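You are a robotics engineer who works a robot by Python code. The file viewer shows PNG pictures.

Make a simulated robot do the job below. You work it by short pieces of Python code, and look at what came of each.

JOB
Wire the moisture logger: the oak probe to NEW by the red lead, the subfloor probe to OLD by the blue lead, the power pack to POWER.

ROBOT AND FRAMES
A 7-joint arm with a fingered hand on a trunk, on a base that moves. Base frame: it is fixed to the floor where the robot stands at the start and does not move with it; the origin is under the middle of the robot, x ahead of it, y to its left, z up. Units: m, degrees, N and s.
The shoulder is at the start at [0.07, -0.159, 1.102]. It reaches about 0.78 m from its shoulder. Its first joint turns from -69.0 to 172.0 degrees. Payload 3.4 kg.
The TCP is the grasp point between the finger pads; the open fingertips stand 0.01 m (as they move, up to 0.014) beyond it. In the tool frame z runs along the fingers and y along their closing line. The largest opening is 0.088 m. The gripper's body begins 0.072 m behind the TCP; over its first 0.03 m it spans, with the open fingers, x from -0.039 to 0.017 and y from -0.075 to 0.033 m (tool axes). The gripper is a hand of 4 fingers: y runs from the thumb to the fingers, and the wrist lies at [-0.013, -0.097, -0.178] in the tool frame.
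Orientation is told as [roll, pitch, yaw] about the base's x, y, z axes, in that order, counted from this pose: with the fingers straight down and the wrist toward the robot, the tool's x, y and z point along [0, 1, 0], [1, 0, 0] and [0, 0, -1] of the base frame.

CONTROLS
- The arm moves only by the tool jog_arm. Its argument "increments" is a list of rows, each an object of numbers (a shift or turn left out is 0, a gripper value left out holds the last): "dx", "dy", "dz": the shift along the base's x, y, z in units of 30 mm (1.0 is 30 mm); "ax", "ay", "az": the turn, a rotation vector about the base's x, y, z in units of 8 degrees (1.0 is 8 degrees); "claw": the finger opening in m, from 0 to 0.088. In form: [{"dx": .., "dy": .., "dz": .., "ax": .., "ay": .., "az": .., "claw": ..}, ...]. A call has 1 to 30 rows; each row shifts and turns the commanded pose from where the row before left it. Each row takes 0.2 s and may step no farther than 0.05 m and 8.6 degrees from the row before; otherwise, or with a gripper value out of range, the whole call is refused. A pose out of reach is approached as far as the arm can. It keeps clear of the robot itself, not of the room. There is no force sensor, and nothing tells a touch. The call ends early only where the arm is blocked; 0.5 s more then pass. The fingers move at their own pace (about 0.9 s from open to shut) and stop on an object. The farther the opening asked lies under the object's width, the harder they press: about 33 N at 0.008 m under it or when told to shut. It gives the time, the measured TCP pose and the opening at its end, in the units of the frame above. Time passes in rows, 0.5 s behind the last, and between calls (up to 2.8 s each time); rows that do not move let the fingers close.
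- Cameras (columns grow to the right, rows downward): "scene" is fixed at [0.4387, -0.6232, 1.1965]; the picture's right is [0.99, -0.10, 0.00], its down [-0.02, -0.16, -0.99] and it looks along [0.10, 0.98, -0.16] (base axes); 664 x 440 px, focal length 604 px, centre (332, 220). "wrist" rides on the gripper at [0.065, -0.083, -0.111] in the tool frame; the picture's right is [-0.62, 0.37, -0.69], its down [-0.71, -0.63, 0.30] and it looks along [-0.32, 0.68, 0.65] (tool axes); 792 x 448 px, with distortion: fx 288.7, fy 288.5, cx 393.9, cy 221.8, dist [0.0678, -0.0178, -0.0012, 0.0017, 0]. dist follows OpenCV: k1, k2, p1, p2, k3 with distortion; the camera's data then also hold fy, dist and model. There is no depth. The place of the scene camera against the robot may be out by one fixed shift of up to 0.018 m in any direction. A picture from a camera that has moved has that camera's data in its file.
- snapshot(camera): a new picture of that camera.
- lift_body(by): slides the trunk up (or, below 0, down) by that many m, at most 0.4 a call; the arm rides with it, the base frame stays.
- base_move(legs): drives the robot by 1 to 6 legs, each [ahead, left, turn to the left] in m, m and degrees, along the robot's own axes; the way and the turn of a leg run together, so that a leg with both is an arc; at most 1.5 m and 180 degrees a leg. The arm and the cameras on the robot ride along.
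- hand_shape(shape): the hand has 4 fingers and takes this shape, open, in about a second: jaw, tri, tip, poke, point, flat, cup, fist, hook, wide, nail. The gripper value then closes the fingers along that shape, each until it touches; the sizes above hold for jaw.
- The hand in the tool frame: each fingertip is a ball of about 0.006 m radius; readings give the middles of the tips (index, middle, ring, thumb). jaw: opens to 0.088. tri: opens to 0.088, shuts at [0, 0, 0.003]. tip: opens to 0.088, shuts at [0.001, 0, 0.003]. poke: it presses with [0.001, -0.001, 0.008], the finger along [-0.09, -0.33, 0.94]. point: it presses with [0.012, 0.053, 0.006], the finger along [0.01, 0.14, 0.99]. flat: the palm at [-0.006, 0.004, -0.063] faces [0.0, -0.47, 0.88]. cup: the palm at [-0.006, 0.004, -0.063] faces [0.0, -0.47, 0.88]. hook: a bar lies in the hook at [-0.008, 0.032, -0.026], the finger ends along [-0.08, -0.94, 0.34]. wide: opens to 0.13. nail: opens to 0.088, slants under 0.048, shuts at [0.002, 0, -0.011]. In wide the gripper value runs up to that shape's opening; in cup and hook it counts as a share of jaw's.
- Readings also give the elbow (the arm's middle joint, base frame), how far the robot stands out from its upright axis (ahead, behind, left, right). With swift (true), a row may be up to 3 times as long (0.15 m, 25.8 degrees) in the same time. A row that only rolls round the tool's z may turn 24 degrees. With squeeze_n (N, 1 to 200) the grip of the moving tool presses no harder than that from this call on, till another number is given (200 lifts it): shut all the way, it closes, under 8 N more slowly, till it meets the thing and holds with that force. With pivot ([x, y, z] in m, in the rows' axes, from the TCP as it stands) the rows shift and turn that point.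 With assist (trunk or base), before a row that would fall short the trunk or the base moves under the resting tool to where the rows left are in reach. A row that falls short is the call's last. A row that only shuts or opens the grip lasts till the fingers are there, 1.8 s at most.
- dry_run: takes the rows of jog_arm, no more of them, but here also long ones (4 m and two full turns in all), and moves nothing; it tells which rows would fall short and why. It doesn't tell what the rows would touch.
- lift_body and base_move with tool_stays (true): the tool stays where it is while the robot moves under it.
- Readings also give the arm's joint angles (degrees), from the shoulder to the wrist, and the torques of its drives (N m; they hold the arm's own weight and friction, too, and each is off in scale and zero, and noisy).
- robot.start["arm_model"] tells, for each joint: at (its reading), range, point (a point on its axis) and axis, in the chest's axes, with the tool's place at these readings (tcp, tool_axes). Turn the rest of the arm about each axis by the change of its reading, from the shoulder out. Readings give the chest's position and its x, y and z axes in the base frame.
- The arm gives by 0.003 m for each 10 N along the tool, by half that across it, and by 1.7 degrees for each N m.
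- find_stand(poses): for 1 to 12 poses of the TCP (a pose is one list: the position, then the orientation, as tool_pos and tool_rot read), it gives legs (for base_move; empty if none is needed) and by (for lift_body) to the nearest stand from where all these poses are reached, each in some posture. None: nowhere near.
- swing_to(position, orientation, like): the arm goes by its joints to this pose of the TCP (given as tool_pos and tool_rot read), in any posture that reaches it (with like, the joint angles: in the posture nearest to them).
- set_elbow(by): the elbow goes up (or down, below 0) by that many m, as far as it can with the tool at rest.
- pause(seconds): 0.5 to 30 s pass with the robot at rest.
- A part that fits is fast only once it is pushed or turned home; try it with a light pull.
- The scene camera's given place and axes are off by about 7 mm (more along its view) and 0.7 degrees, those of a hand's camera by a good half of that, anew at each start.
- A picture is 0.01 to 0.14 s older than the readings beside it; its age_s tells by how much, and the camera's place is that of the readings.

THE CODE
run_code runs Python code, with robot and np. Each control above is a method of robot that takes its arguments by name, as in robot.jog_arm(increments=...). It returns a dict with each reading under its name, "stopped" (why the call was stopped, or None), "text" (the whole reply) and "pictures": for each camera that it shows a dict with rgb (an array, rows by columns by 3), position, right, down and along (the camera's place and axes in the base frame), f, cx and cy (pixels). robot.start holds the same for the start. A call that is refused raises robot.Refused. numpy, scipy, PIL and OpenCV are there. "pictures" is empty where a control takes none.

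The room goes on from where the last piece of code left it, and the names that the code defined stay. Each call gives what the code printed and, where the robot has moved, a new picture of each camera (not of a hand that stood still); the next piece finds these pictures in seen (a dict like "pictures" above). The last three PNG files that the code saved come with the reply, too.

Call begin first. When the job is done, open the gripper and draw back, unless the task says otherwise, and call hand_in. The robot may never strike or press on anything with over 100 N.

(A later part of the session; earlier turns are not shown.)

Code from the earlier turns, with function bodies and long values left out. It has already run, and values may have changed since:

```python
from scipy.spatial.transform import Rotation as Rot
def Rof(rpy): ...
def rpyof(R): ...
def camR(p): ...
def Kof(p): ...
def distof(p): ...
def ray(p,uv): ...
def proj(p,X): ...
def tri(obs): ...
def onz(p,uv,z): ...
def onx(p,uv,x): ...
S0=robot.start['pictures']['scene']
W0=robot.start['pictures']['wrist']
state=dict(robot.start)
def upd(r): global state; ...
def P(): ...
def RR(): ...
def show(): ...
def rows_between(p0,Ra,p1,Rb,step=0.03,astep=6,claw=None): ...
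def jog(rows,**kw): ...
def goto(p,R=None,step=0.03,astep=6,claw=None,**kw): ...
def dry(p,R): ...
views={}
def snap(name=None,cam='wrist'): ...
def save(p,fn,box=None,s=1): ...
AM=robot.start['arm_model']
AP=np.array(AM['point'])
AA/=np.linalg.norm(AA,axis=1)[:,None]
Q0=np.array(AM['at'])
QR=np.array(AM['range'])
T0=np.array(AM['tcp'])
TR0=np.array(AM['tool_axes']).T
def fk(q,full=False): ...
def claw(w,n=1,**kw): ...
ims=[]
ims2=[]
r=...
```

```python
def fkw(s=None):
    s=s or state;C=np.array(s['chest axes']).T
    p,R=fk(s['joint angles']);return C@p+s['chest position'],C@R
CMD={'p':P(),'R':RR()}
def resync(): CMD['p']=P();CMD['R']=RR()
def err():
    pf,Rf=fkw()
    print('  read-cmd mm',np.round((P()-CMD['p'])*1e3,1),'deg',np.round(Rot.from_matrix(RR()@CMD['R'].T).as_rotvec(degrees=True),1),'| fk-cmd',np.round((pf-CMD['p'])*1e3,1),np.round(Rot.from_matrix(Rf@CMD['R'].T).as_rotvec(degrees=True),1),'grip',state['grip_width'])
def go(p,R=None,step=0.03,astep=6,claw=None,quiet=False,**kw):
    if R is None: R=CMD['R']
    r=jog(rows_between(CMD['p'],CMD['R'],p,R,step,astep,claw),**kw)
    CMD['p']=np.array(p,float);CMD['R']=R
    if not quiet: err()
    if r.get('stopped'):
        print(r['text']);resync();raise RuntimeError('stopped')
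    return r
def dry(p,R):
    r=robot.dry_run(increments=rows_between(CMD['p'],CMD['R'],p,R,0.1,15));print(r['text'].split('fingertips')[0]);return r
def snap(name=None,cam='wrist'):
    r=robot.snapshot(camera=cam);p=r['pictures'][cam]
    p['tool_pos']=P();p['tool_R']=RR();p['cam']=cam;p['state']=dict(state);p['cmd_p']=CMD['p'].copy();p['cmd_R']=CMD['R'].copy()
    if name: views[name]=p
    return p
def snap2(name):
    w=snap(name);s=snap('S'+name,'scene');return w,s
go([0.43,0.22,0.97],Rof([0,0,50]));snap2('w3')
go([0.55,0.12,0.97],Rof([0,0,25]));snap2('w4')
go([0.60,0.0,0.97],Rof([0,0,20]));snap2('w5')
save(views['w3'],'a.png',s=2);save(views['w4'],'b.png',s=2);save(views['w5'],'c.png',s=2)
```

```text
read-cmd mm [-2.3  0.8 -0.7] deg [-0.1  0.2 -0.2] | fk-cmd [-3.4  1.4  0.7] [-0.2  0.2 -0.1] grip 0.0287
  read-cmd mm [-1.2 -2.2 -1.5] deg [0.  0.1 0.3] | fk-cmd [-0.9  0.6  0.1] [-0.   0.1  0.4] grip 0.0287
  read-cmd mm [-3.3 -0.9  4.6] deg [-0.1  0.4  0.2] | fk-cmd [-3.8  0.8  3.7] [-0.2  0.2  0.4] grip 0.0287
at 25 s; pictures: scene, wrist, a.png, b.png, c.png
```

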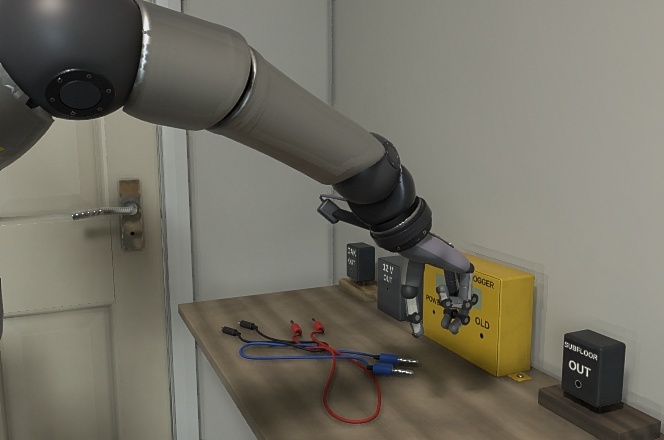

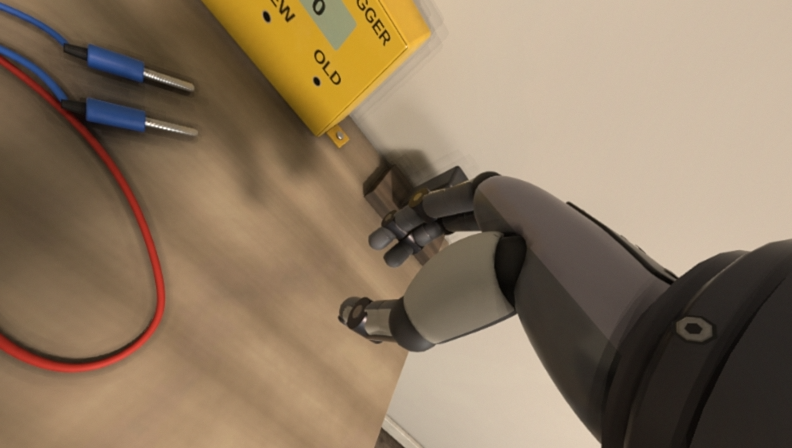

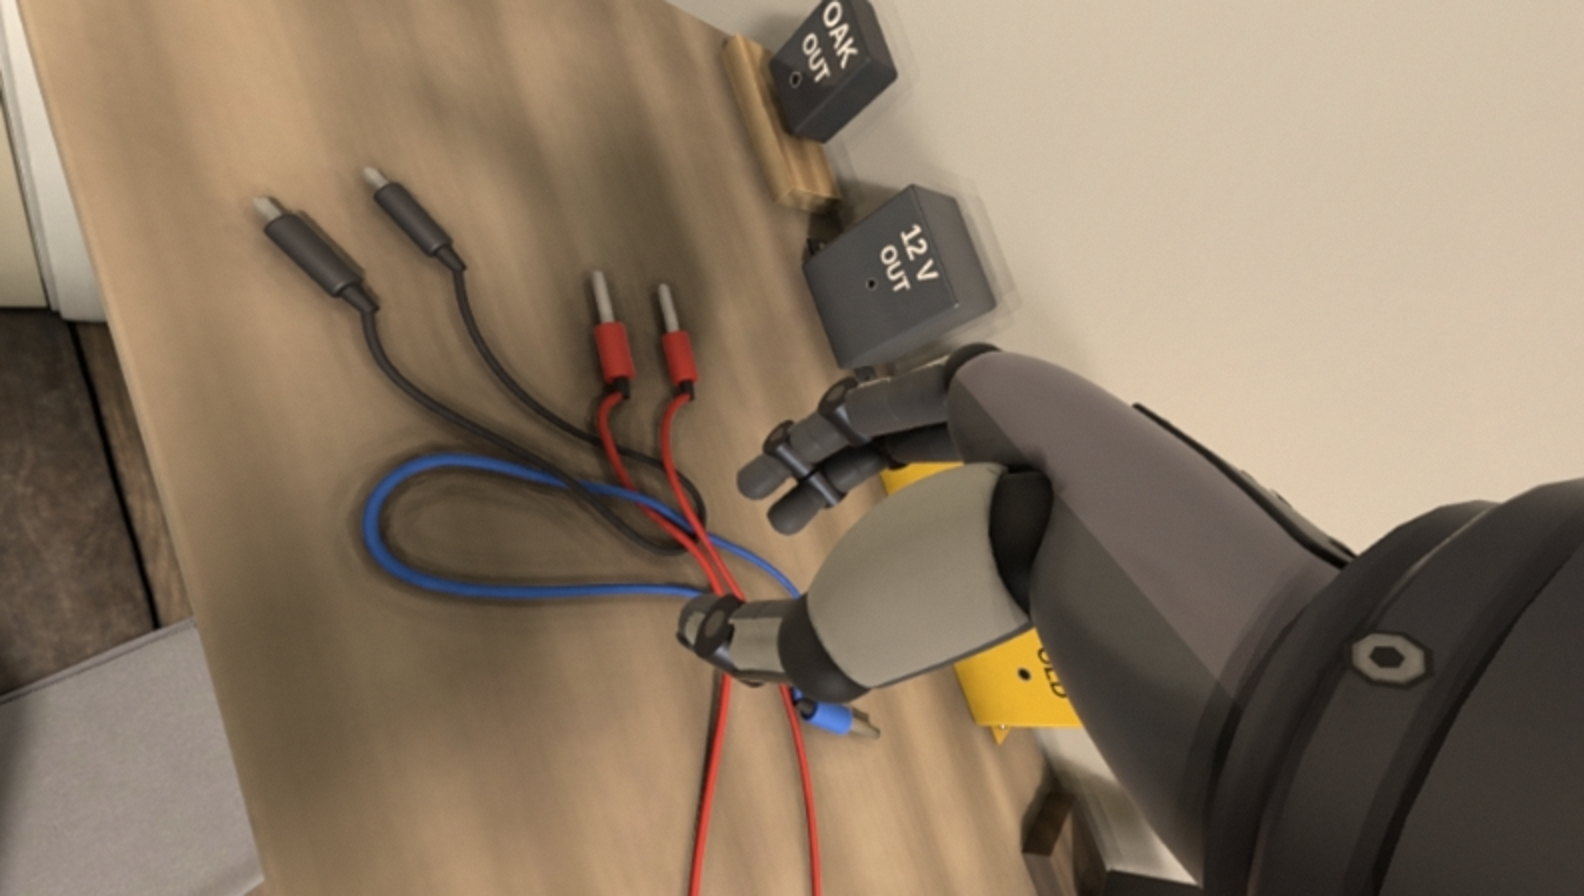

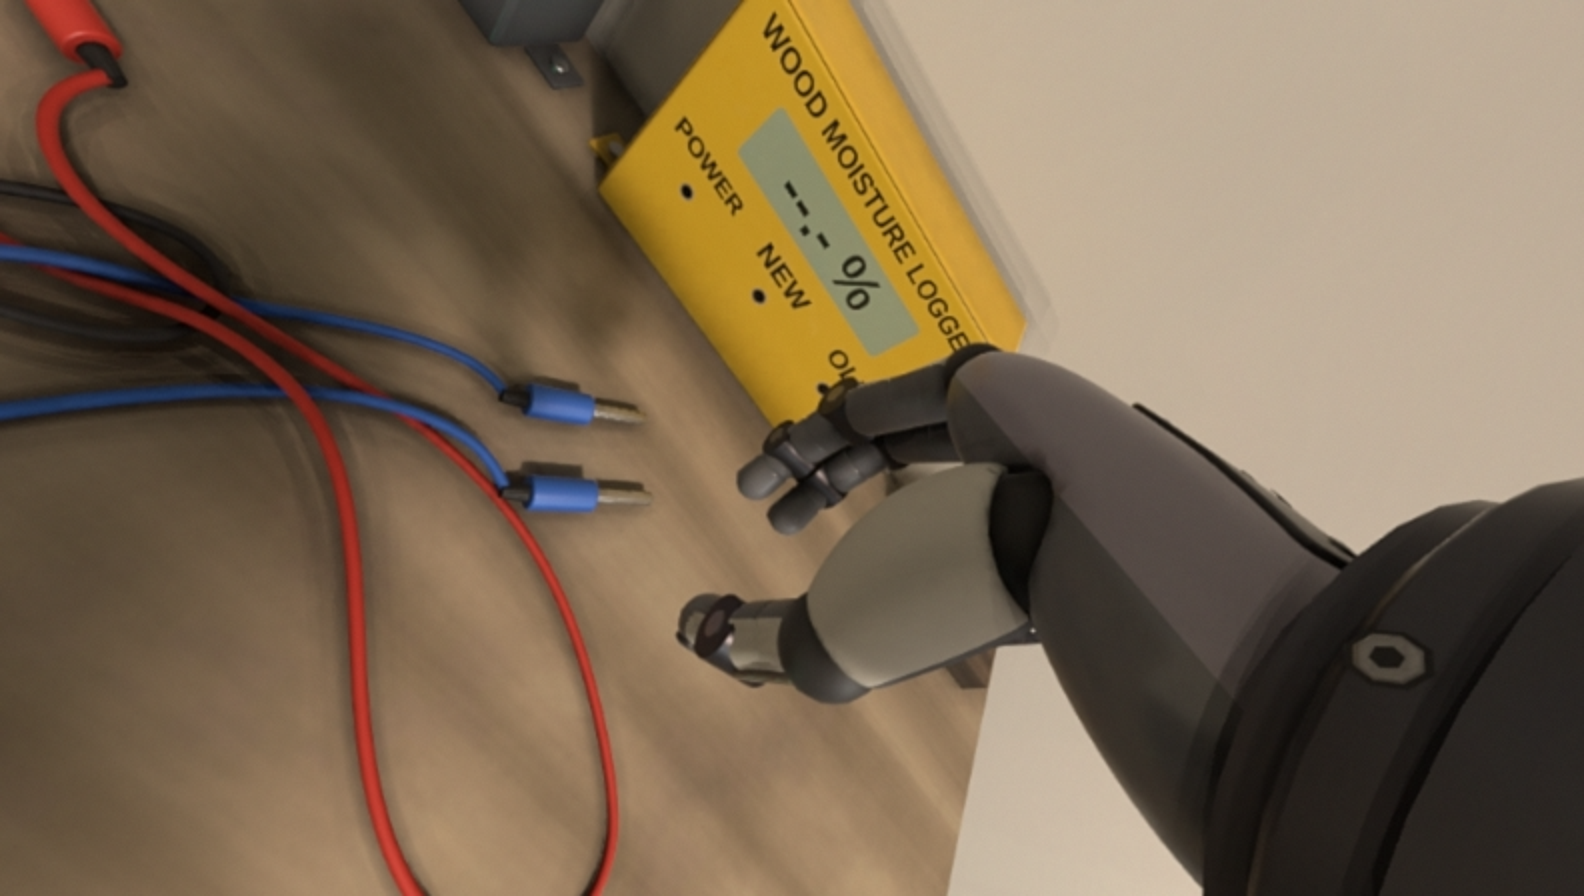

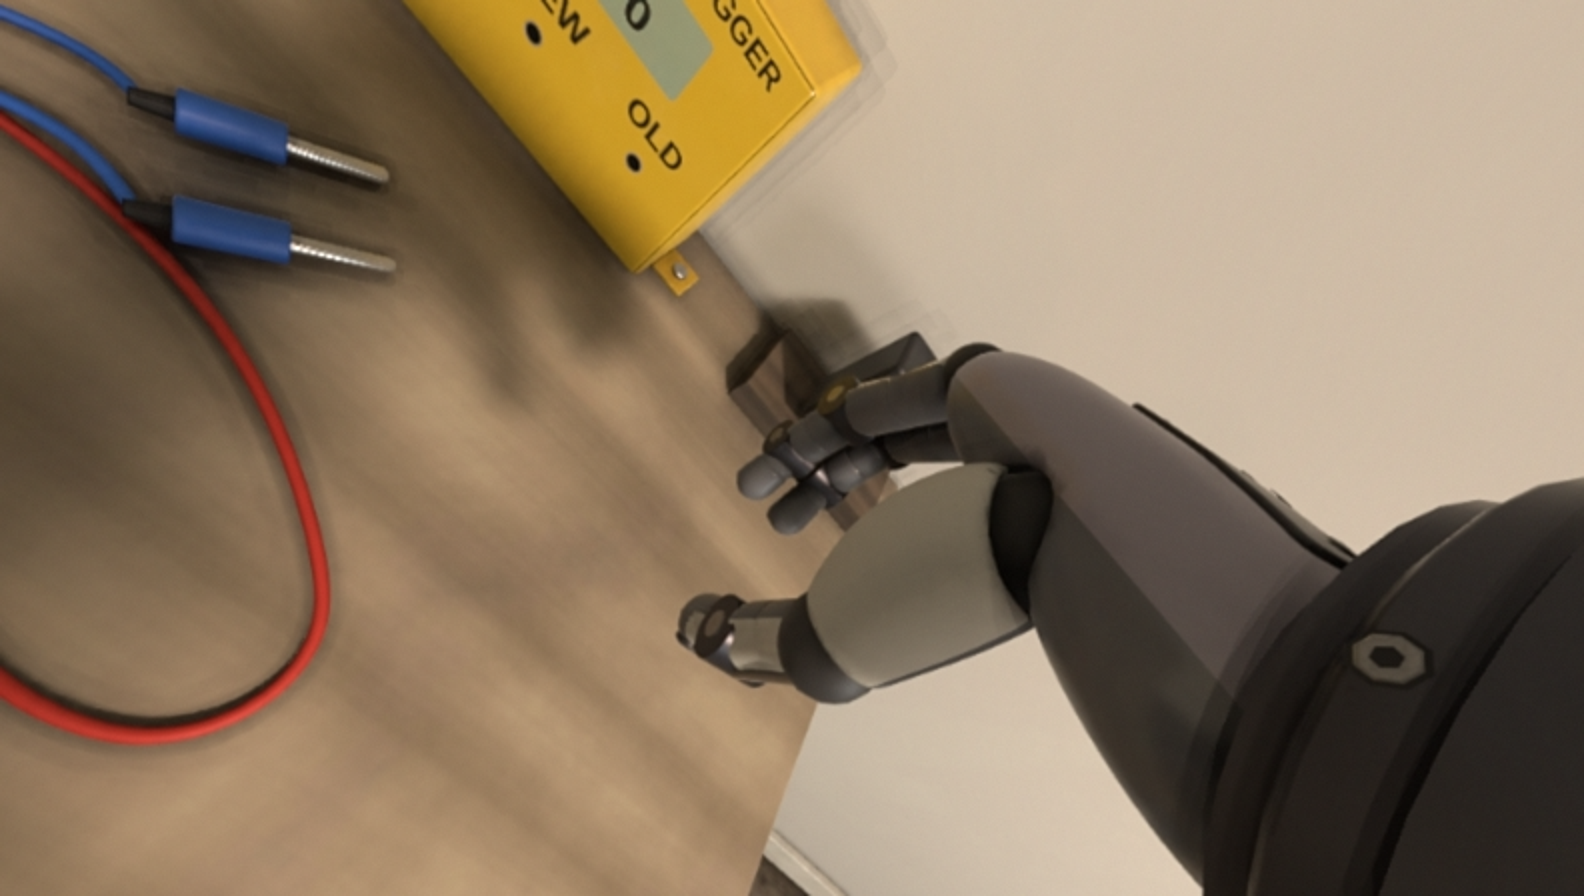

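```python
V=views
obs={
'POWER':{'w1':(528/1.5,180/1.5),'w2':(815/2,521/2),'w4':(686/2,191/2),'S':(434,312)},
'NEW':{'w1':(553/1.5,223/1.5),'w4':(759/2,296/2),'w5':(533/2,33/2),'S':(456.3,323.3)},
'OLD':{'w0':(212.5,20.5),'w1':(577/1.5,266/1.5),'w3':(1023/2,674/2),'w5':(633/2,162/2),'S':(482,335.7)},
'V12':{'w1':(462/1.5,60/1.5),'w2':(777/2,367/2),'w3':(871/2,284/2),'S':(387.7,289.3)},
'OAK':{'w2':(744/2,229/2),'w3':(795/2,79/2),'S':(351.7,271.3)},
'SUB':{'w0':(323,112),'S':(578.5,384)},
'screw':{'w0':(245,61),'w5':(679/2,271/2),'S':(520.5,376)},
'LBR':{'w0':(228,63),'w5':(638/2,272/2),'w3':(976/2,727/2),'w1':(570/1.5,300/1.5),'S':(497.5,376.5)},
'LBL':{'w4':(601/2,187/2),'w1':(496/1.5,178/1.5),'S':(423,335)},
'B2tip':{'w0':(132,42),'w4':(644/2,416/2),'w5':(388/2,177/2),'w1':(498/1.5,264/1.5),'S':(418.5,362)},
'B1tip':{'w0':(149,73),'w4':(652/2,498/2),'w5':(396/2,266/2),'w1':(497/1.5,292/1.5),'S':(413.5,373)},
'B2front':{'w4':(592/2,410/2),'w5':(287/2,145/2),'w0':(100,37)},
'B1front':{'w4':(597/2,496/2),'w5':(290/2,245/2),'w0':(118,71)},
'B2back':{'w4':(528/2,400/2),'w5':(176/2,111/2),'w0':(66,33)},
'B1back':{'w4':(530/2,494/2),'w5':(173/2,220/2),'w0':(84,69)},
'R1tip':{'w1':(279/1.5,56/1.5),'w2':(575/2,341/2),'w3':(596/2,270/2)},
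'R2tip':{'w1':(324/1.5,65/1.5),'w2':(620/2,352/2),'w3':(663/2,283/2)},
'K1tip':{'w1':(86/1.5,22/1.5),'w2':(391/2,290/2),'w3':(258/2,200/2)},
'K2tip':{'w1':(131/1.5,3/1.5),'w2':(448/2,276/2),'w3':(368/2,170/2)},
}
for k,o in obs.items():
    oo=[(V[n],np.array(uv)) for n,uv in o.items() if n!='S']
    if len(oo)>1:
        X,res=tri(oo);print(k,X,res, (proj(S0,X)[0]-o['S']) if 'S' in o else '')
```

```text
POWER [0.6551 0.2689 0.9016] [array([ 0.8, -0.8]), array([-0.5, -0. ]), array([-0.4,  1.3])] [-21.9628   0.3128]
NEW [0.6829 0.2178 0.8947] [array([ 0.9, -0.2]), array([-0.9,  0.4]), array([-0.8,  0. ])] [-18.1058   3.542 ]
OLD [0.7015 0.1607 0.8956] [array([-0.1,  0.5]), array([ 0.8, -0.6]), array([-0.6,  0.4]), array([-0.6,  0. ])] [-19.6096   3.6978]
V12 [0.6096 0.4103 0.899 ] [array([ 0.2, -0.4]), array([-0.1, -0.4]), array([-0.1,  0.9])] [-19.0402   0.627 ]
OAK [0.5601 0.5458 0.9011] [array([-0.2, -0.6]), array([0.4, 0.9])] [-18.4025  -0.3057]
screw [0.7382 0.1228 0.856 ] [array([ 0. , -0.4]), array([-0.2,  0.5])] [-23.8815   0.3844]
LBR [0.7144 0.1289 0.8504] [array([1. , 0.2]), array([-1.1, -0.1]), array([ 1.1, -0.7]), array([-0.6,  0.4])] [-19.6572   2.6343]
LBL [0.7917 0.4119 0.6995] [array([-0.7,  0.1]), array([ 0.5, -0.1])] [40.6935 55.1439]
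B2tip [0.6204 0.1833 0.847 ] [array([0.2, 1.2]), array([-1.6, -0. ]), array([-0.7, -0.1]), array([ 1.4, -0.5])] [-17.2439   6.2367]
B1tip [0.6033 0.145  0.8509] [array([-0.1,  0.7]), array([-1.3, -0.6]), array([-1.3, -0.5]), array([1.4, 0.3])] [-18.506    4.3088]
B2front [0.5903 0.1901 0.8558] [array([-0.8,  0.3]), array([ 0. , -1.5]), array([0.9, 0.7])] 
B1front [0.5752 0.1536 0.8556] [array([-1.2,  0.8]), array([ 0.6, -1.2]), array([0.7, 0.1])] 
B2back [0.5666 0.2013 0.8536] [array([-0.6,  0.1]), array([-0.3, -1.2]), array([1. , 0.7])] 
B1back [0.5508 0.1644 0.8538] [array([-1.3,  0.3]), array([-0.4, -0.9]), array([1.4, 0.1])] 
R1tip [0.4369 0.3732 0.8592] [array([ 0.7, -0.5]), array([-0.3, -0.9]), array([-0.5,  1.9])] 
R2tip [0.4741 0.3811 0.8584] [array([ 0.6, -1. ]), array([-0.1, -0.5]), array([-0.9,  1.7])] 
K1tip [0.3235 0.3591 0.8488] [array([ 1. , -0.1]), array([-0.9, -1.1]), array([0.6, 2.1])] 
K2tip [0.3494 0.3848 0.8524] [array([ 1.6, -0.2]), array([-0.3, -1. ]), array([-1.6,  1.8])]
at 25 s; pictures: none, as the robot has not moved
```

```python
TH=20.0
def Rz(a): return Rot.from_euler('z',a,degrees=True).as_matrix()
def B2W(x): return Rz(TH)@np.array(x,float)
def W2B(x): return Rz(-TH)@np.array(x,float)
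def plugR(head,alpha=10,roll=0):
    # tool x leans up from the plug direction by alpha; head = world heading of the plug
    d=np.array([np.cos(np.radians(head)),np.sin(np.radians(head)),0]);up=np.array([0,0,1.]);a=np.radians(alpha)
    x=np.cos(a)*d+np.sin(a)*up;z=np.sin(a)*d-np.cos(a)*up
    R=np.array([x,np.cross(z,x),z]).T
    return Rot.from_rotvec(d*np.radians(roll)).as_matrix()@R
def ik(p,R,q0,it=60):
    q=np.array(q0,float)
    for _ in range(it):
        pp,RRr,pts,ax=fk(q,True)
        e=np.r_[p-pp,0.3*Rot.from_matrix(R@RRr.T).as_rotvec()]
        if np.linalg.norm(e)<2e-4: return q
        J=np.vstack([np.cross(ax,pp-pts).T,0.3*ax.T])
        dq=J.T@np.linalg.solve(J@J.T+1e-4*np.eye(6),e)
        dq*=min(1,0.4/np.abs(dq).max())
        q=np.clip(q+np.degrees(dq),QR[:,0],QR[:,1])
    return None
rng=np.random.default_rng(0)
def sols(p,R,base,zc,n=12):
    Rb=Rz(base[2]);pl=Rb.T@(np.array(p)-np.array([base[0],base[1],zc]));Rl=Rb.T@R
    out=[]
    for i in range(n):
        q0=np.array([rng.uniform(40,160),rng.uniform(10,90),rng.uniform(-30,100),rng.uniform(30,110),rng.uniform(-150,150),rng.uniform(-90,90),rng.uniform(-150,150)])
        q=ik(pl,Rl,q0)
        if q is not None: out.append((round(float(np.min(np.minimum(q-QR[:,0],QR[:,1]-q))),0),np.round(q),round(float(fk(q,True)[2][3][2]+zc),2)))
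    return sorted(out,key=lambda t:-t[0])
poses={'OAK':(B2W([0.697,0.321,0.9]),plugR(20)),'NEW':(B2W([0.697,-0.029,0.9]),plugR(20)),'R1':([0.44,0.33,0.857],plugR(95)),'R2':([0.48,0.34,0.857],plugR(95))}
for bu,bv,bh in [(-0.02,0.25,60),(0.0,0.3,45),(0.05,0.35,30),(0.1,0.35,0)]:
    b=B2W([bu,bv,0]);base=(b[0],b[1],TH+bh);print('base',bu,bv,bh)
    for k,(p,R) in poses.items():
        s=sols(p,R,base,1.1);print('  ',k,len(s),s[:3])
```

```text
base -0.02 0.25 60
   OAK 6 [(45.0, array([110.,  22., -46.,  53.,  -2., -66., 115.]), 1.17), (40.0, array([103.,  17., -60.,  53.,  18., -67., 106.]), 1.15), (36.0, array([123.,  45.,  -2.,  53., 120.,  79., -44.]), 1.18)]
   NEW 9 [(43.0, array([127.,  54., -70.,  57.,   2., -41.,  82.]), 1.18), (32.0, array([ 85., 107.,  86.,  57.,  58.,  83., -72.]), 1.1), (30.0, array([  94.,  107.,   82.,   57., -127.,  -85.,  107.]), 1.09)]
   R1 5 [(8.0, array([ 35., 139.,  91., 130.,  30.,  28., -53.]), 1.26), (8.0, array([  49.,  139.,   87.,  130., -141.,  -34.,  111.]), 1.23), (8.0, array([  46.,  139.,   88.,  130., -142.,  -33.,  114.]), 1.23)]
   R2 4 [(23.0, array([102.,  18., -73., 121., -47.,  63., 102.]), 1.15), (11.0, array([ 55.,  10., -87., 121., 153., -91., -42.]), 0.95), (7.0, array([  98.,  140.,   74.,  121.,   49.,   59., -109.]), 1.07)]
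base 0.0 0.3 45
   OAK 9 [(37.0, array([120.,  33.,   7.,  59., 118.,  78., -41.]), 1.19), (33.0, array([114.,  10., -34.,  59., -12., -64., 120.]), 1.19), (31.0, array([118.,  40.,  20.,  59., 106.,  84., -38.]), 1.18)]
   NEW 12 [(59.0, array([109.,  37., -68.,  61.,  28., -41.,  67.]), 1.16), (53.0, array([117.,  40., -62.,  61.,   9., -39.,  77.]), 1.18), (32.0, array([ 72.,  95.,  99.,  61.,  57.,  83., -71.]), 1.1)]
   R1 10 [(12.0, array([132.,  16., -61., 132., -45.,  46.,  69.]), 1.26), (12.0, array([141.,  21., -59., 132., -42.,  39.,  58.]), 1.29), (12.0, array([144.,  23., -59., 132., -41.,  37.,  54.]), 1.29)]
   R2 7 [(22.0, array([136.,  21., -58., 122., -49.,  37.,  70.]), 1.27), (22.0, array([113.,   9., -65., 122., -49.,  56.,  91.]), 1.19), (22.0, array([  85.,  125.,   79.,  122.,   50.,   51., -103.]), 1.11)]
base 0.05 0.35 30
   OAK 7 [(29.0, array([124.,  18.,   7.,  72., -58., -71., 143.]), 1.23), (29.0, array([118.,  33.,  32.,  72.,  98.,  86., -31.]), 1.19), (15.0, array([105.,  43.,  59.,  72.,  79., 100., -31.]), 1.14)]
   NEW 10 [(47.0, array([116.,  24., -56.,  71.,  11., -33.,  73.]), 1.2), (40.0, array([102.,  17., -72.,  71.,  50., -40.,  52.]), 1.14), (31.0, array([ 130.,   86.,   41.,   71., -123.,  -84.,  111.]), 1.11)]
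   R1 8 [(7.0, array([ 119.,  133.,   58.,  137.,   44.,   68., -120.]), 1.0), (7.0, array([161.,  30., -49., 137., -24.,  29.,  16.]), 1.31), (7.0, array([  94.,  125.,   71.,  137., -135.,  -56.,   73.]), 1.08)]
   R2 7 [(16.0, array([ 53., 117., 101., 128.,  48.,  41., -92.]), 1.17), (16.0, array([ 123.,  126.,   55.,  128., -134.,  -67.,   59.]), 1.01), (16.0, array([ 121.,  125.,   56.,  128., -134.,  -66.,   61.]), 1.02)]
base 0.1 0.35 0
   OAK 6 [(20.0, array([104.,  -3.,  54.,  55.,  94.,  94., -36.]), 1.15), (18.0, array([101.,  -1.,  61.,  55., -93., -97., 144.]), 1.14), (16.0, array([100.,   0.,  64.,  55.,  83.,  99., -36.]), 1.14)]
   NEW 11 [(48.0, array([122.,  30.,  18.,  70.,  98.,  61., -58.]), 1.21), (48.0, array([122.,  31.,  20.,  70.,  97.,  62., -58.]), 1.21), (42.0, array([115.,  41.,  39.,  70.,  81.,  73., -58.]), 1.18)]
   R1 10 [(8.0, array([ 143.,   -9.,  -15.,  136.,  152.,  -34., -134.]), 1.3), (8.0, array([148.,  23.,  -4., 136.,  10.,  29., -14.]), 1.3), (8.0, array([  97.,   81.,   66.,  136., -138.,  -61.,   89.]), 1.1)]
   R2 9 [(17.0, array([144.,  34.,   4., 127.,  30.,  28., -41.]), 1.27), (17.0, array([143.,  11.,  -6., 127.,  -5.,  22.,  10.]), 1.3), (17.0, array([ 111.,   72.,   52.,  127., -134.,  -55.,   90.]), 1.12)]
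at 25 s; pictures: none, as the robot has not moved
```

```python
go([0.45,0.12,1.10],Rof([0,0,10]));snap2('w6');show()
r=upd(robot.base_move(legs=[[-0.03,0,20],[0,0.24,0],[0,0,50]],tool_stays=True));print(r['text']);err()
snap2('w7')
```

```text
read-cmd mm [-3.2 -0.9  0.4] deg [-0.1 -0.   0.1] | fk-cmd [-4.   0.5  0.2] [-0.1 -0.1  0.1] grip 0.0287
t 27.3 pos [0.4468, 0.1191, 1.1004] rot [-0.1, 0.0, 10.1] grip 0.0287 q [150.0, 6.6, 60.9, 99.0, 112.6, 56.4, -107.7] base [0.0006, -0.0011, 0.1] chest [0.0007, -0.0006, 1.1024] elbow [0.2228, -0.1672, 1.3408]
time: 38.9
tool_pos: [0.445, 0.1151, 1.1004]
tool_rot: [-0.1, 0.1, 9.4]
grip_width: 0.0287
shape: tri
fingertips: [[0.0076, 0.0205, 0.003], [-0.0067, 0.0206, 0.0032], [-0.0209, -0.0061, -0.0459], [0.0001, -0.0206, 0.0027]]
joint angles: [170.8, 103.2, 56.7, 113.4, 67.9, 109.4, -148.1]
joint torques: [4.1, -9.83, 4.49, 0.04, -0.19, -0.28, 0.07]
elbow: [0.222, -0.0644, 1.0597]
trunk travel left (down, up): [-0.724, 0.116]
robot x, y, heading: [-0.1109, 0.2235, 39.4]
stands out: [0.405, 0.245, 0.26, 0.498]
chest position: [-0.1135, 0.2223, 1.1014]
chest axes: [[0.769, 0.6393, 0.0001], [-0.6393, 0.769, 0.0019], [0.0011, -0.0015, 1.0]]
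cut short: leg 3
  read-cmd mm [-5.  -4.9  0.4] deg [-0.1  0.1 -0.6] | fk-cmd [-5.9 -5.5  1.3] [-0.1 -0.  -0.5] grip 0.0287
at 39 s; pictures: scene, wrist
```

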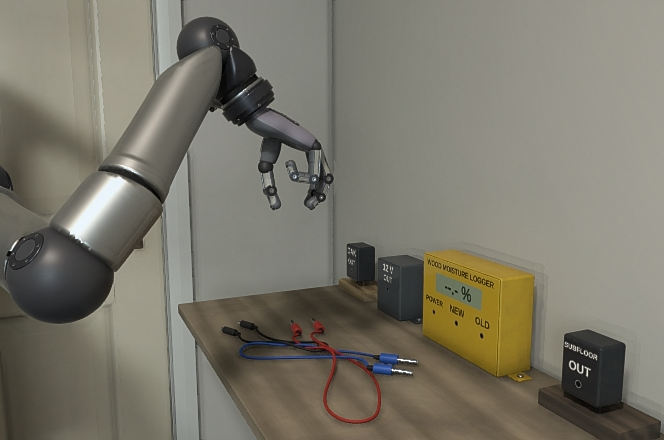

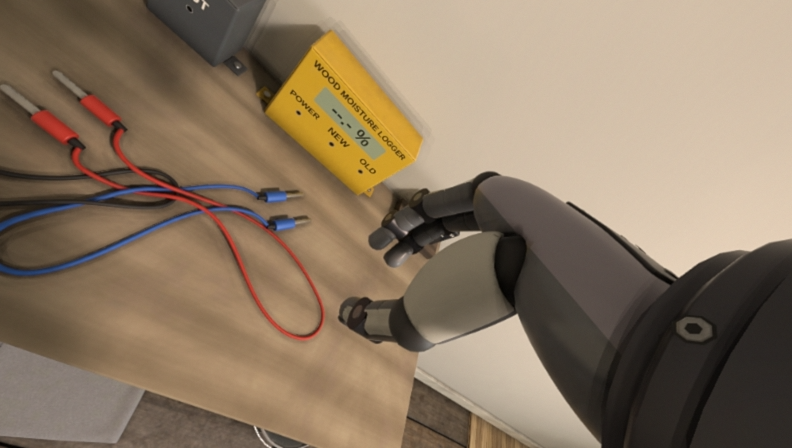

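```python
resync()
p=B2W([0.55,0.15,1.05]);R=Rof([0,0,-30]);dry(p,R)
go(p,R);show();snap2('w8')
```

```text
every row is in reach

  read-cmd mm [-0.9 -1.9 -2.6] deg [0.1 0.3 0. ] | fk-cmd [-0.9 -1.3 -0.5] [0.1 0.2 0.1] grip 0.0287
t 40.9 pos [0.4646, 0.3272, 1.0474] rot [-0.1, 0.3, -30.0] grip 0.0287 q [136.9, 50.2, 50.9, 98.2, 82.3, 97.0, -74.4] base [-0.1109, 0.2235, 39.4] chest [-0.1126, 0.2229, 1.1017] elbow [0.2841, 0.0851, 1.2335]
at 41 s; pictures: scene, wrist
```

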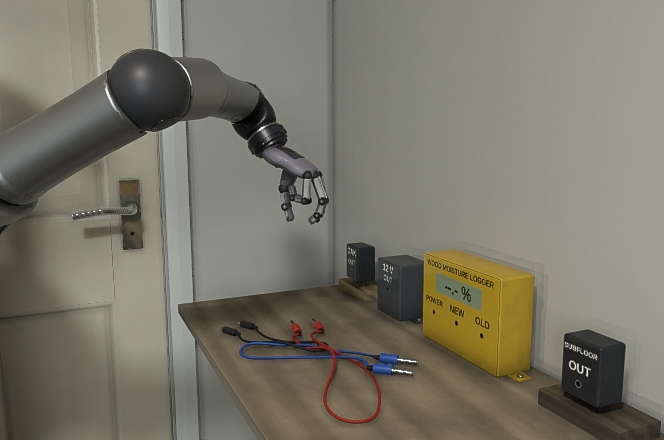

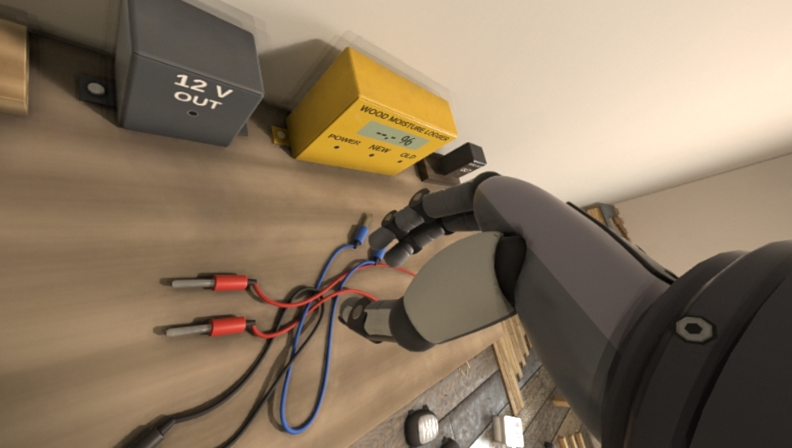

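```python
r=upd(robot.base_move(legs=[[0,0,28]],tool_stays=True));print(r['text']);err();resync()
for k,(p,R) in poses.items():
    print(k);dry(np.array(p),R)
```

```text
time: 43.8
tool_pos: [0.4659, 0.326, 1.0497]
tool_rot: [0.2, -0.1, -29.9]
grip_width: 0.0287
shape: tri
fingertips: [[0.0076, 0.0205, 0.003], [-0.0069, 0.0207, 0.0035], [-0.0209, -0.0061, -0.0459], [0.0001, -0.0206, 0.0027]]
joint angles: [154.8, 78.4, 41.9, 108.5, 68.1, 112.7, -78.7]
joint torques: [7.01, -8.14, 5.0, -0.74, -0.52, 0.12, 0.06]
elbow: [0.3097, 0.0855, 1.1611]
trunk travel left (down, up): [-0.725, 0.115]
robot x, y, heading: [-0.1167, 0.2246, 56.2]
stands out: [0.485, 0.245, 0.24, 0.498]
chest position: [-0.1127, 0.2226, 1.1018]
chest axes: [[0.5571, 0.8305, -0.0001], [-0.8305, 0.5571, 0.0017], [0.0015, -0.0009, 1.0]]
cut short: leg 1
  read-cmd mm [ 0.4 -3.1 -0.3] deg [ 0.1 -0.2  0.1] | fk-cmd [-1.2 -2.3 -0.1] [ 0.2 -0.3  0.1] grip 0.0287
OAK
would fall short: row 3 (row 3: the arm is stretched; short by 0.022 m and 3.0 degrees; no clear posture reaches the last pose from here; it does with the base 0.1 m ahead and 0.0 to the left; it does with the tool turned by [27.0, -13.0, 4.0] degrees about the base axes; with assist the robot looks for a place from which the rows are in reach)

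NEW
every row is in reach

R1
every row is in reach

R2
every row is in reach
at 44 s; pictures: scene, wrist
```

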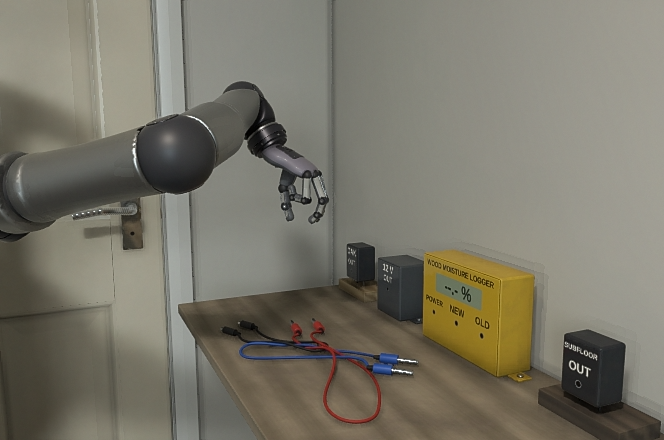

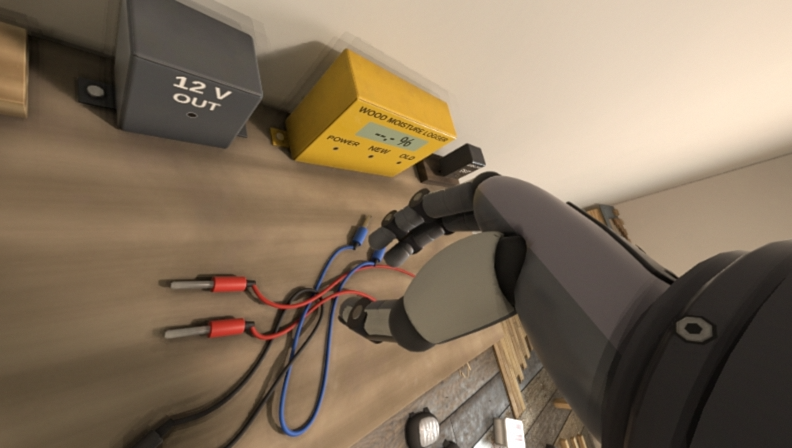

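```python
save(V['w1'],'a.png',(0,260,120,448),4);save(V['w2'],'b.png',(0,290,120,448),4)
for z in (0.1,0.2,0.3):
    print(z)
    for n,uv in [('w1',(2,318)),('w1',(12,335)),('w1',(20,370)),('w1',(27,430)),('w2',(2,328)),('w2',(16,350)),('w2',(18,372)),('w2',(2,402))]: print('  ',n,uv,onz(V[n],uv,z))
print(robot.find_stand(poses=[list(map(float,np.r_[p,rpyof(R)])) for p,R in poses.values()])['text'])
```

```text
0.1
   w1 (2, 318) [0.2002 0.1477 0.1   ]
   w1 (12, 335) [0.2104 0.1046 0.1   ]
   w1 (20, 370) [0.2144 0.0233 0.1   ]
   w1 (27, 430) [ 0.2119 -0.1071  0.1   ]
   w2 (2, 328) [0.1628 0.1826 0.1   ]
   w2 (16, 350) [0.2001 0.1382 0.1   ]
   w2 (18, 372) [0.2196 0.0933 0.1   ]
   w2 (2, 402) [0.2175 0.0349 0.1   ]
0.2
   w1 (2, 318) [0.2081 0.1354 0.2   ]
   w1 (12, 335) [0.2175 0.0962 0.2   ]
   w1 (20, 370) [0.2211 0.0219 0.2   ]
   w1 (27, 430) [ 0.2188 -0.097   0.2   ]
   w2 (2, 328) [0.1751 0.1762 0.2   ]
   w2 (16, 350) [0.2092 0.1357 0.2   ]
   w2 (18, 372) [0.227  0.0948 0.2   ]
   w2 (2, 402) [0.225  0.0415 0.2   ]
0.3
   w1 (2, 318) [0.2161 0.1232 0.3   ]
   w1 (12, 335) [0.2245 0.0877 0.3   ]
   w1 (20, 370) [0.2278 0.0206 0.3   ]
   w1 (27, 430) [ 0.2258 -0.0869  0.3   ]
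   w2 (2, 328) [0.1875 0.1698 0.3   ]
   w2 (16, 350) [0.2183 0.1332 0.3   ]
   w2 (18, 372) [0.2344 0.0963 0.3   ]
   w2 (2, 402) [0.2326 0.0481 0.3   ]
legs: [[0.075, -0.075, 0.0], [0.0, 0.0, 30.0]]
by: 0.1
at 44 s; pictures: scene, wrist, a.png, b.png
```

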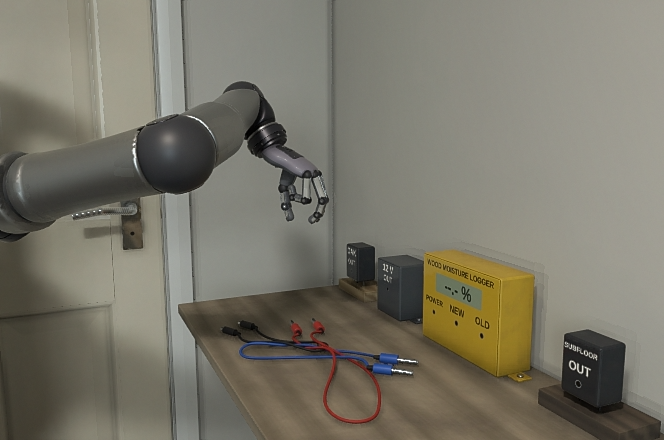

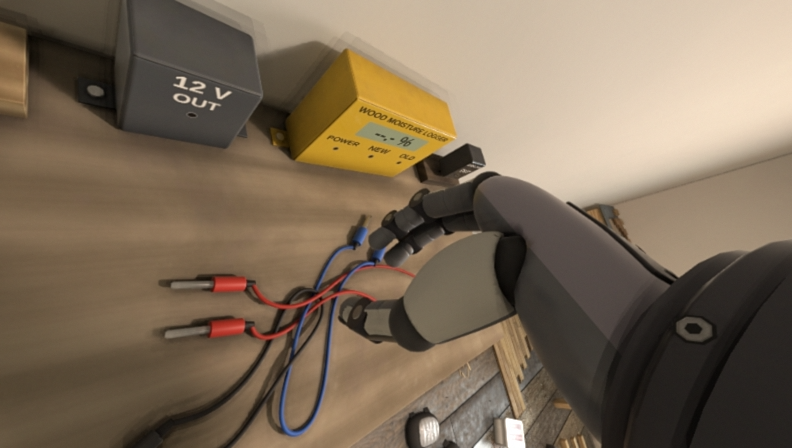

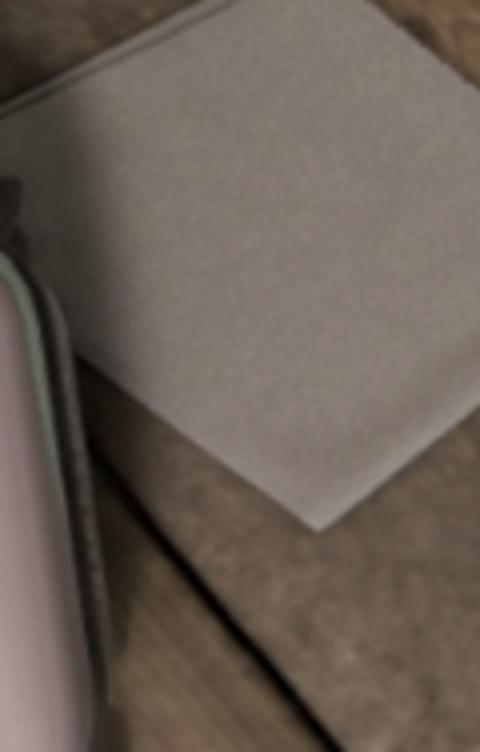

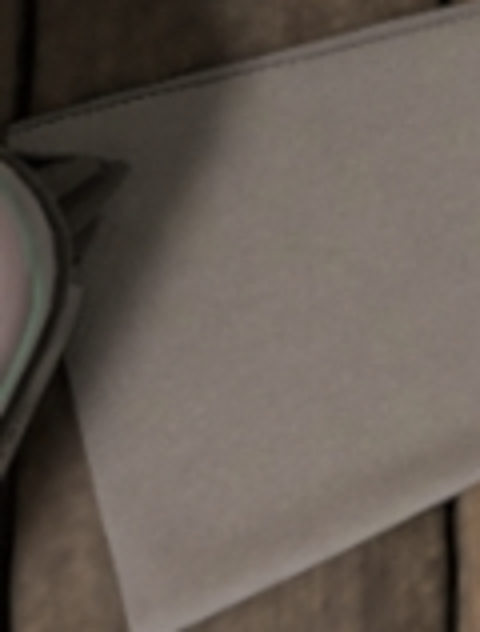

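```python
r=upd(robot.base_move(legs=[[0.036,-0.030,0],[0,0,16]]));print(r['text'])
r=upd(robot.lift_body(by=0.04));show();resync();print(W2B(state['chest position']),W2B(P()))
for k,(p,R) in poses.items():
    print(k);dry(np.array(p),R)
snap2('w9');
```

```text
time: 45.7
tool_pos: [0.4599, 0.4941, 1.0496]
tool_rot: [0.2, -0.2, -14.2]
grip_width: 0.0287
shape: tri
fingertips: [[0.0076, 0.0205, 0.003], [-0.0066, 0.0212, 0.0025], [-0.0209, -0.0061, -0.0459], [0.0001, -0.0206, 0.0027]]
joint angles: [154.7, 78.4, 41.9, 108.5, 68.1, 112.8, -78.7]
joint torques: [7.07, -8.04, 5.61, -0.68, -0.36, 0.06, 0.05]
elbow: [0.3782, 0.2218, 1.1606]
trunk travel left (down, up): [-0.725, 0.115]
robot x, y, heading: [-0.0689, 0.2395, 72.2]
stands out: [0.484, 0.255, 0.258, 0.498]
chest position: [-0.067, 0.2371, 1.1018]
chest axes: [[0.308, 0.9514, 0.0002], [-0.9514, 0.308, 0.0019], [0.0018, -0.0007, 1.0]]
t 46.8 pos [0.4602, 0.4939, 1.0877] rot [0.2, -0.2, -14.2] grip 0.0287 q [155.3, 78.3, 41.3, 108.5, 68.2, 112.6, -78.7] base [-0.0688, 0.2395, 72.1] chest [-0.0663, 0.237, 1.1405] elbow [0.374, 0.2185, 1.1999]
[0.0188 0.2454 1.1405] [0.6014 0.3067 1.0877]
OAK
every row is in reach

NEW
would fall short: row 1, 2, 3, 4 (row 1: joint 1, 6 at its end (1 is at the shoulder); short by 0.05 m and 7.0 degrees; another posture of the arm reaches the last pose; with assist the robot looks for a place from which the rows are in reach)

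R1
every row is in reach

R2
every row is in reach
at 47 s; pictures: scene, wrist
```

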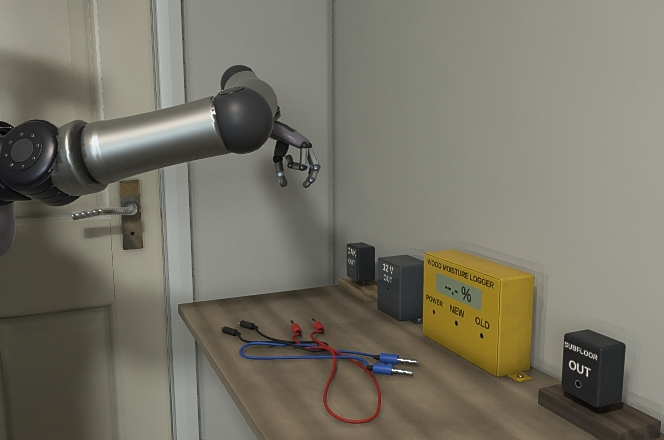

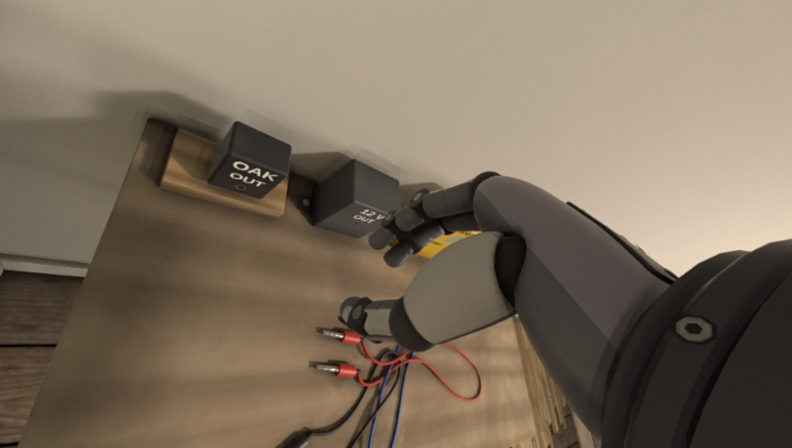

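```python
r=upd(robot.set_elbow(by=0.12));show();err()
go(B2W([0.60,0.30,0.98]),plugR(35,10));show();snap2('w10')
go(B2W([0.62,0.30,0.93]),plugR(20,15));show();snap2('w11')
save(V['w10'],'a.png',s=2);save(V['w11'],'b.png',s=2)
```

```text
t 47.8 pos [0.4602, 0.4938, 1.088] rot [0.1, -0.2, -14.2] grip 0.0287 q [168.6, 73.1, 24.1, 108.5, 73.4, 107.1, -76.6] base [-0.0689, 0.2395, 72.1] chest [-0.0663, 0.237, 1.1409] elbow [0.3684, 0.2137, 1.2277]
  read-cmd mm [ 0.  -0.1  0.3] deg [-0.1  0.  -0. ] | fk-cmd [0.  0.7 0.6] [-0.1  0.1  0.1] grip 0.0287
  read-cmd mm [-1.5 -0.4  1.2] deg [-0.4 -0.   0.3] | fk-cmd [-1.2  0.3  2.1] [-0.3 -0.1  0.2] grip 0.0287
t 50.4 pos [0.4597, 0.4867, 0.9812] rot [9.8, -0.3, -54.7] grip 0.0287 q [147.3, 67.7, 23.5, 106.0, 80.3, 103.9, -25.0] base [-0.0689, 0.2395, 72.1] chest [-0.0662, 0.2372, 1.1409] elbow [0.3694, 0.2584, 1.2224]
  read-cmd mm [-1.  -0.6  2. ] deg [-0.   0.1  0.2] | fk-cmd [-0.2  0.4  3.2] [-0.   0.   0.2] grip 0.0287
t 51.6 pos [0.479, 0.4934, 0.932] rot [14.9, 0.0, -69.8] grip 0.0287 q [133.1, 61.6, 25.5, 96.3, 85.0, 96.9, -9.7] base [-0.0689, 0.2395, 72.1] chest [-0.0661, 0.2373, 1.1409] elbow [0.3686, 0.2978, 1.2216]
at 52 s; pictures: scene, wrist, a.png, b.png
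```

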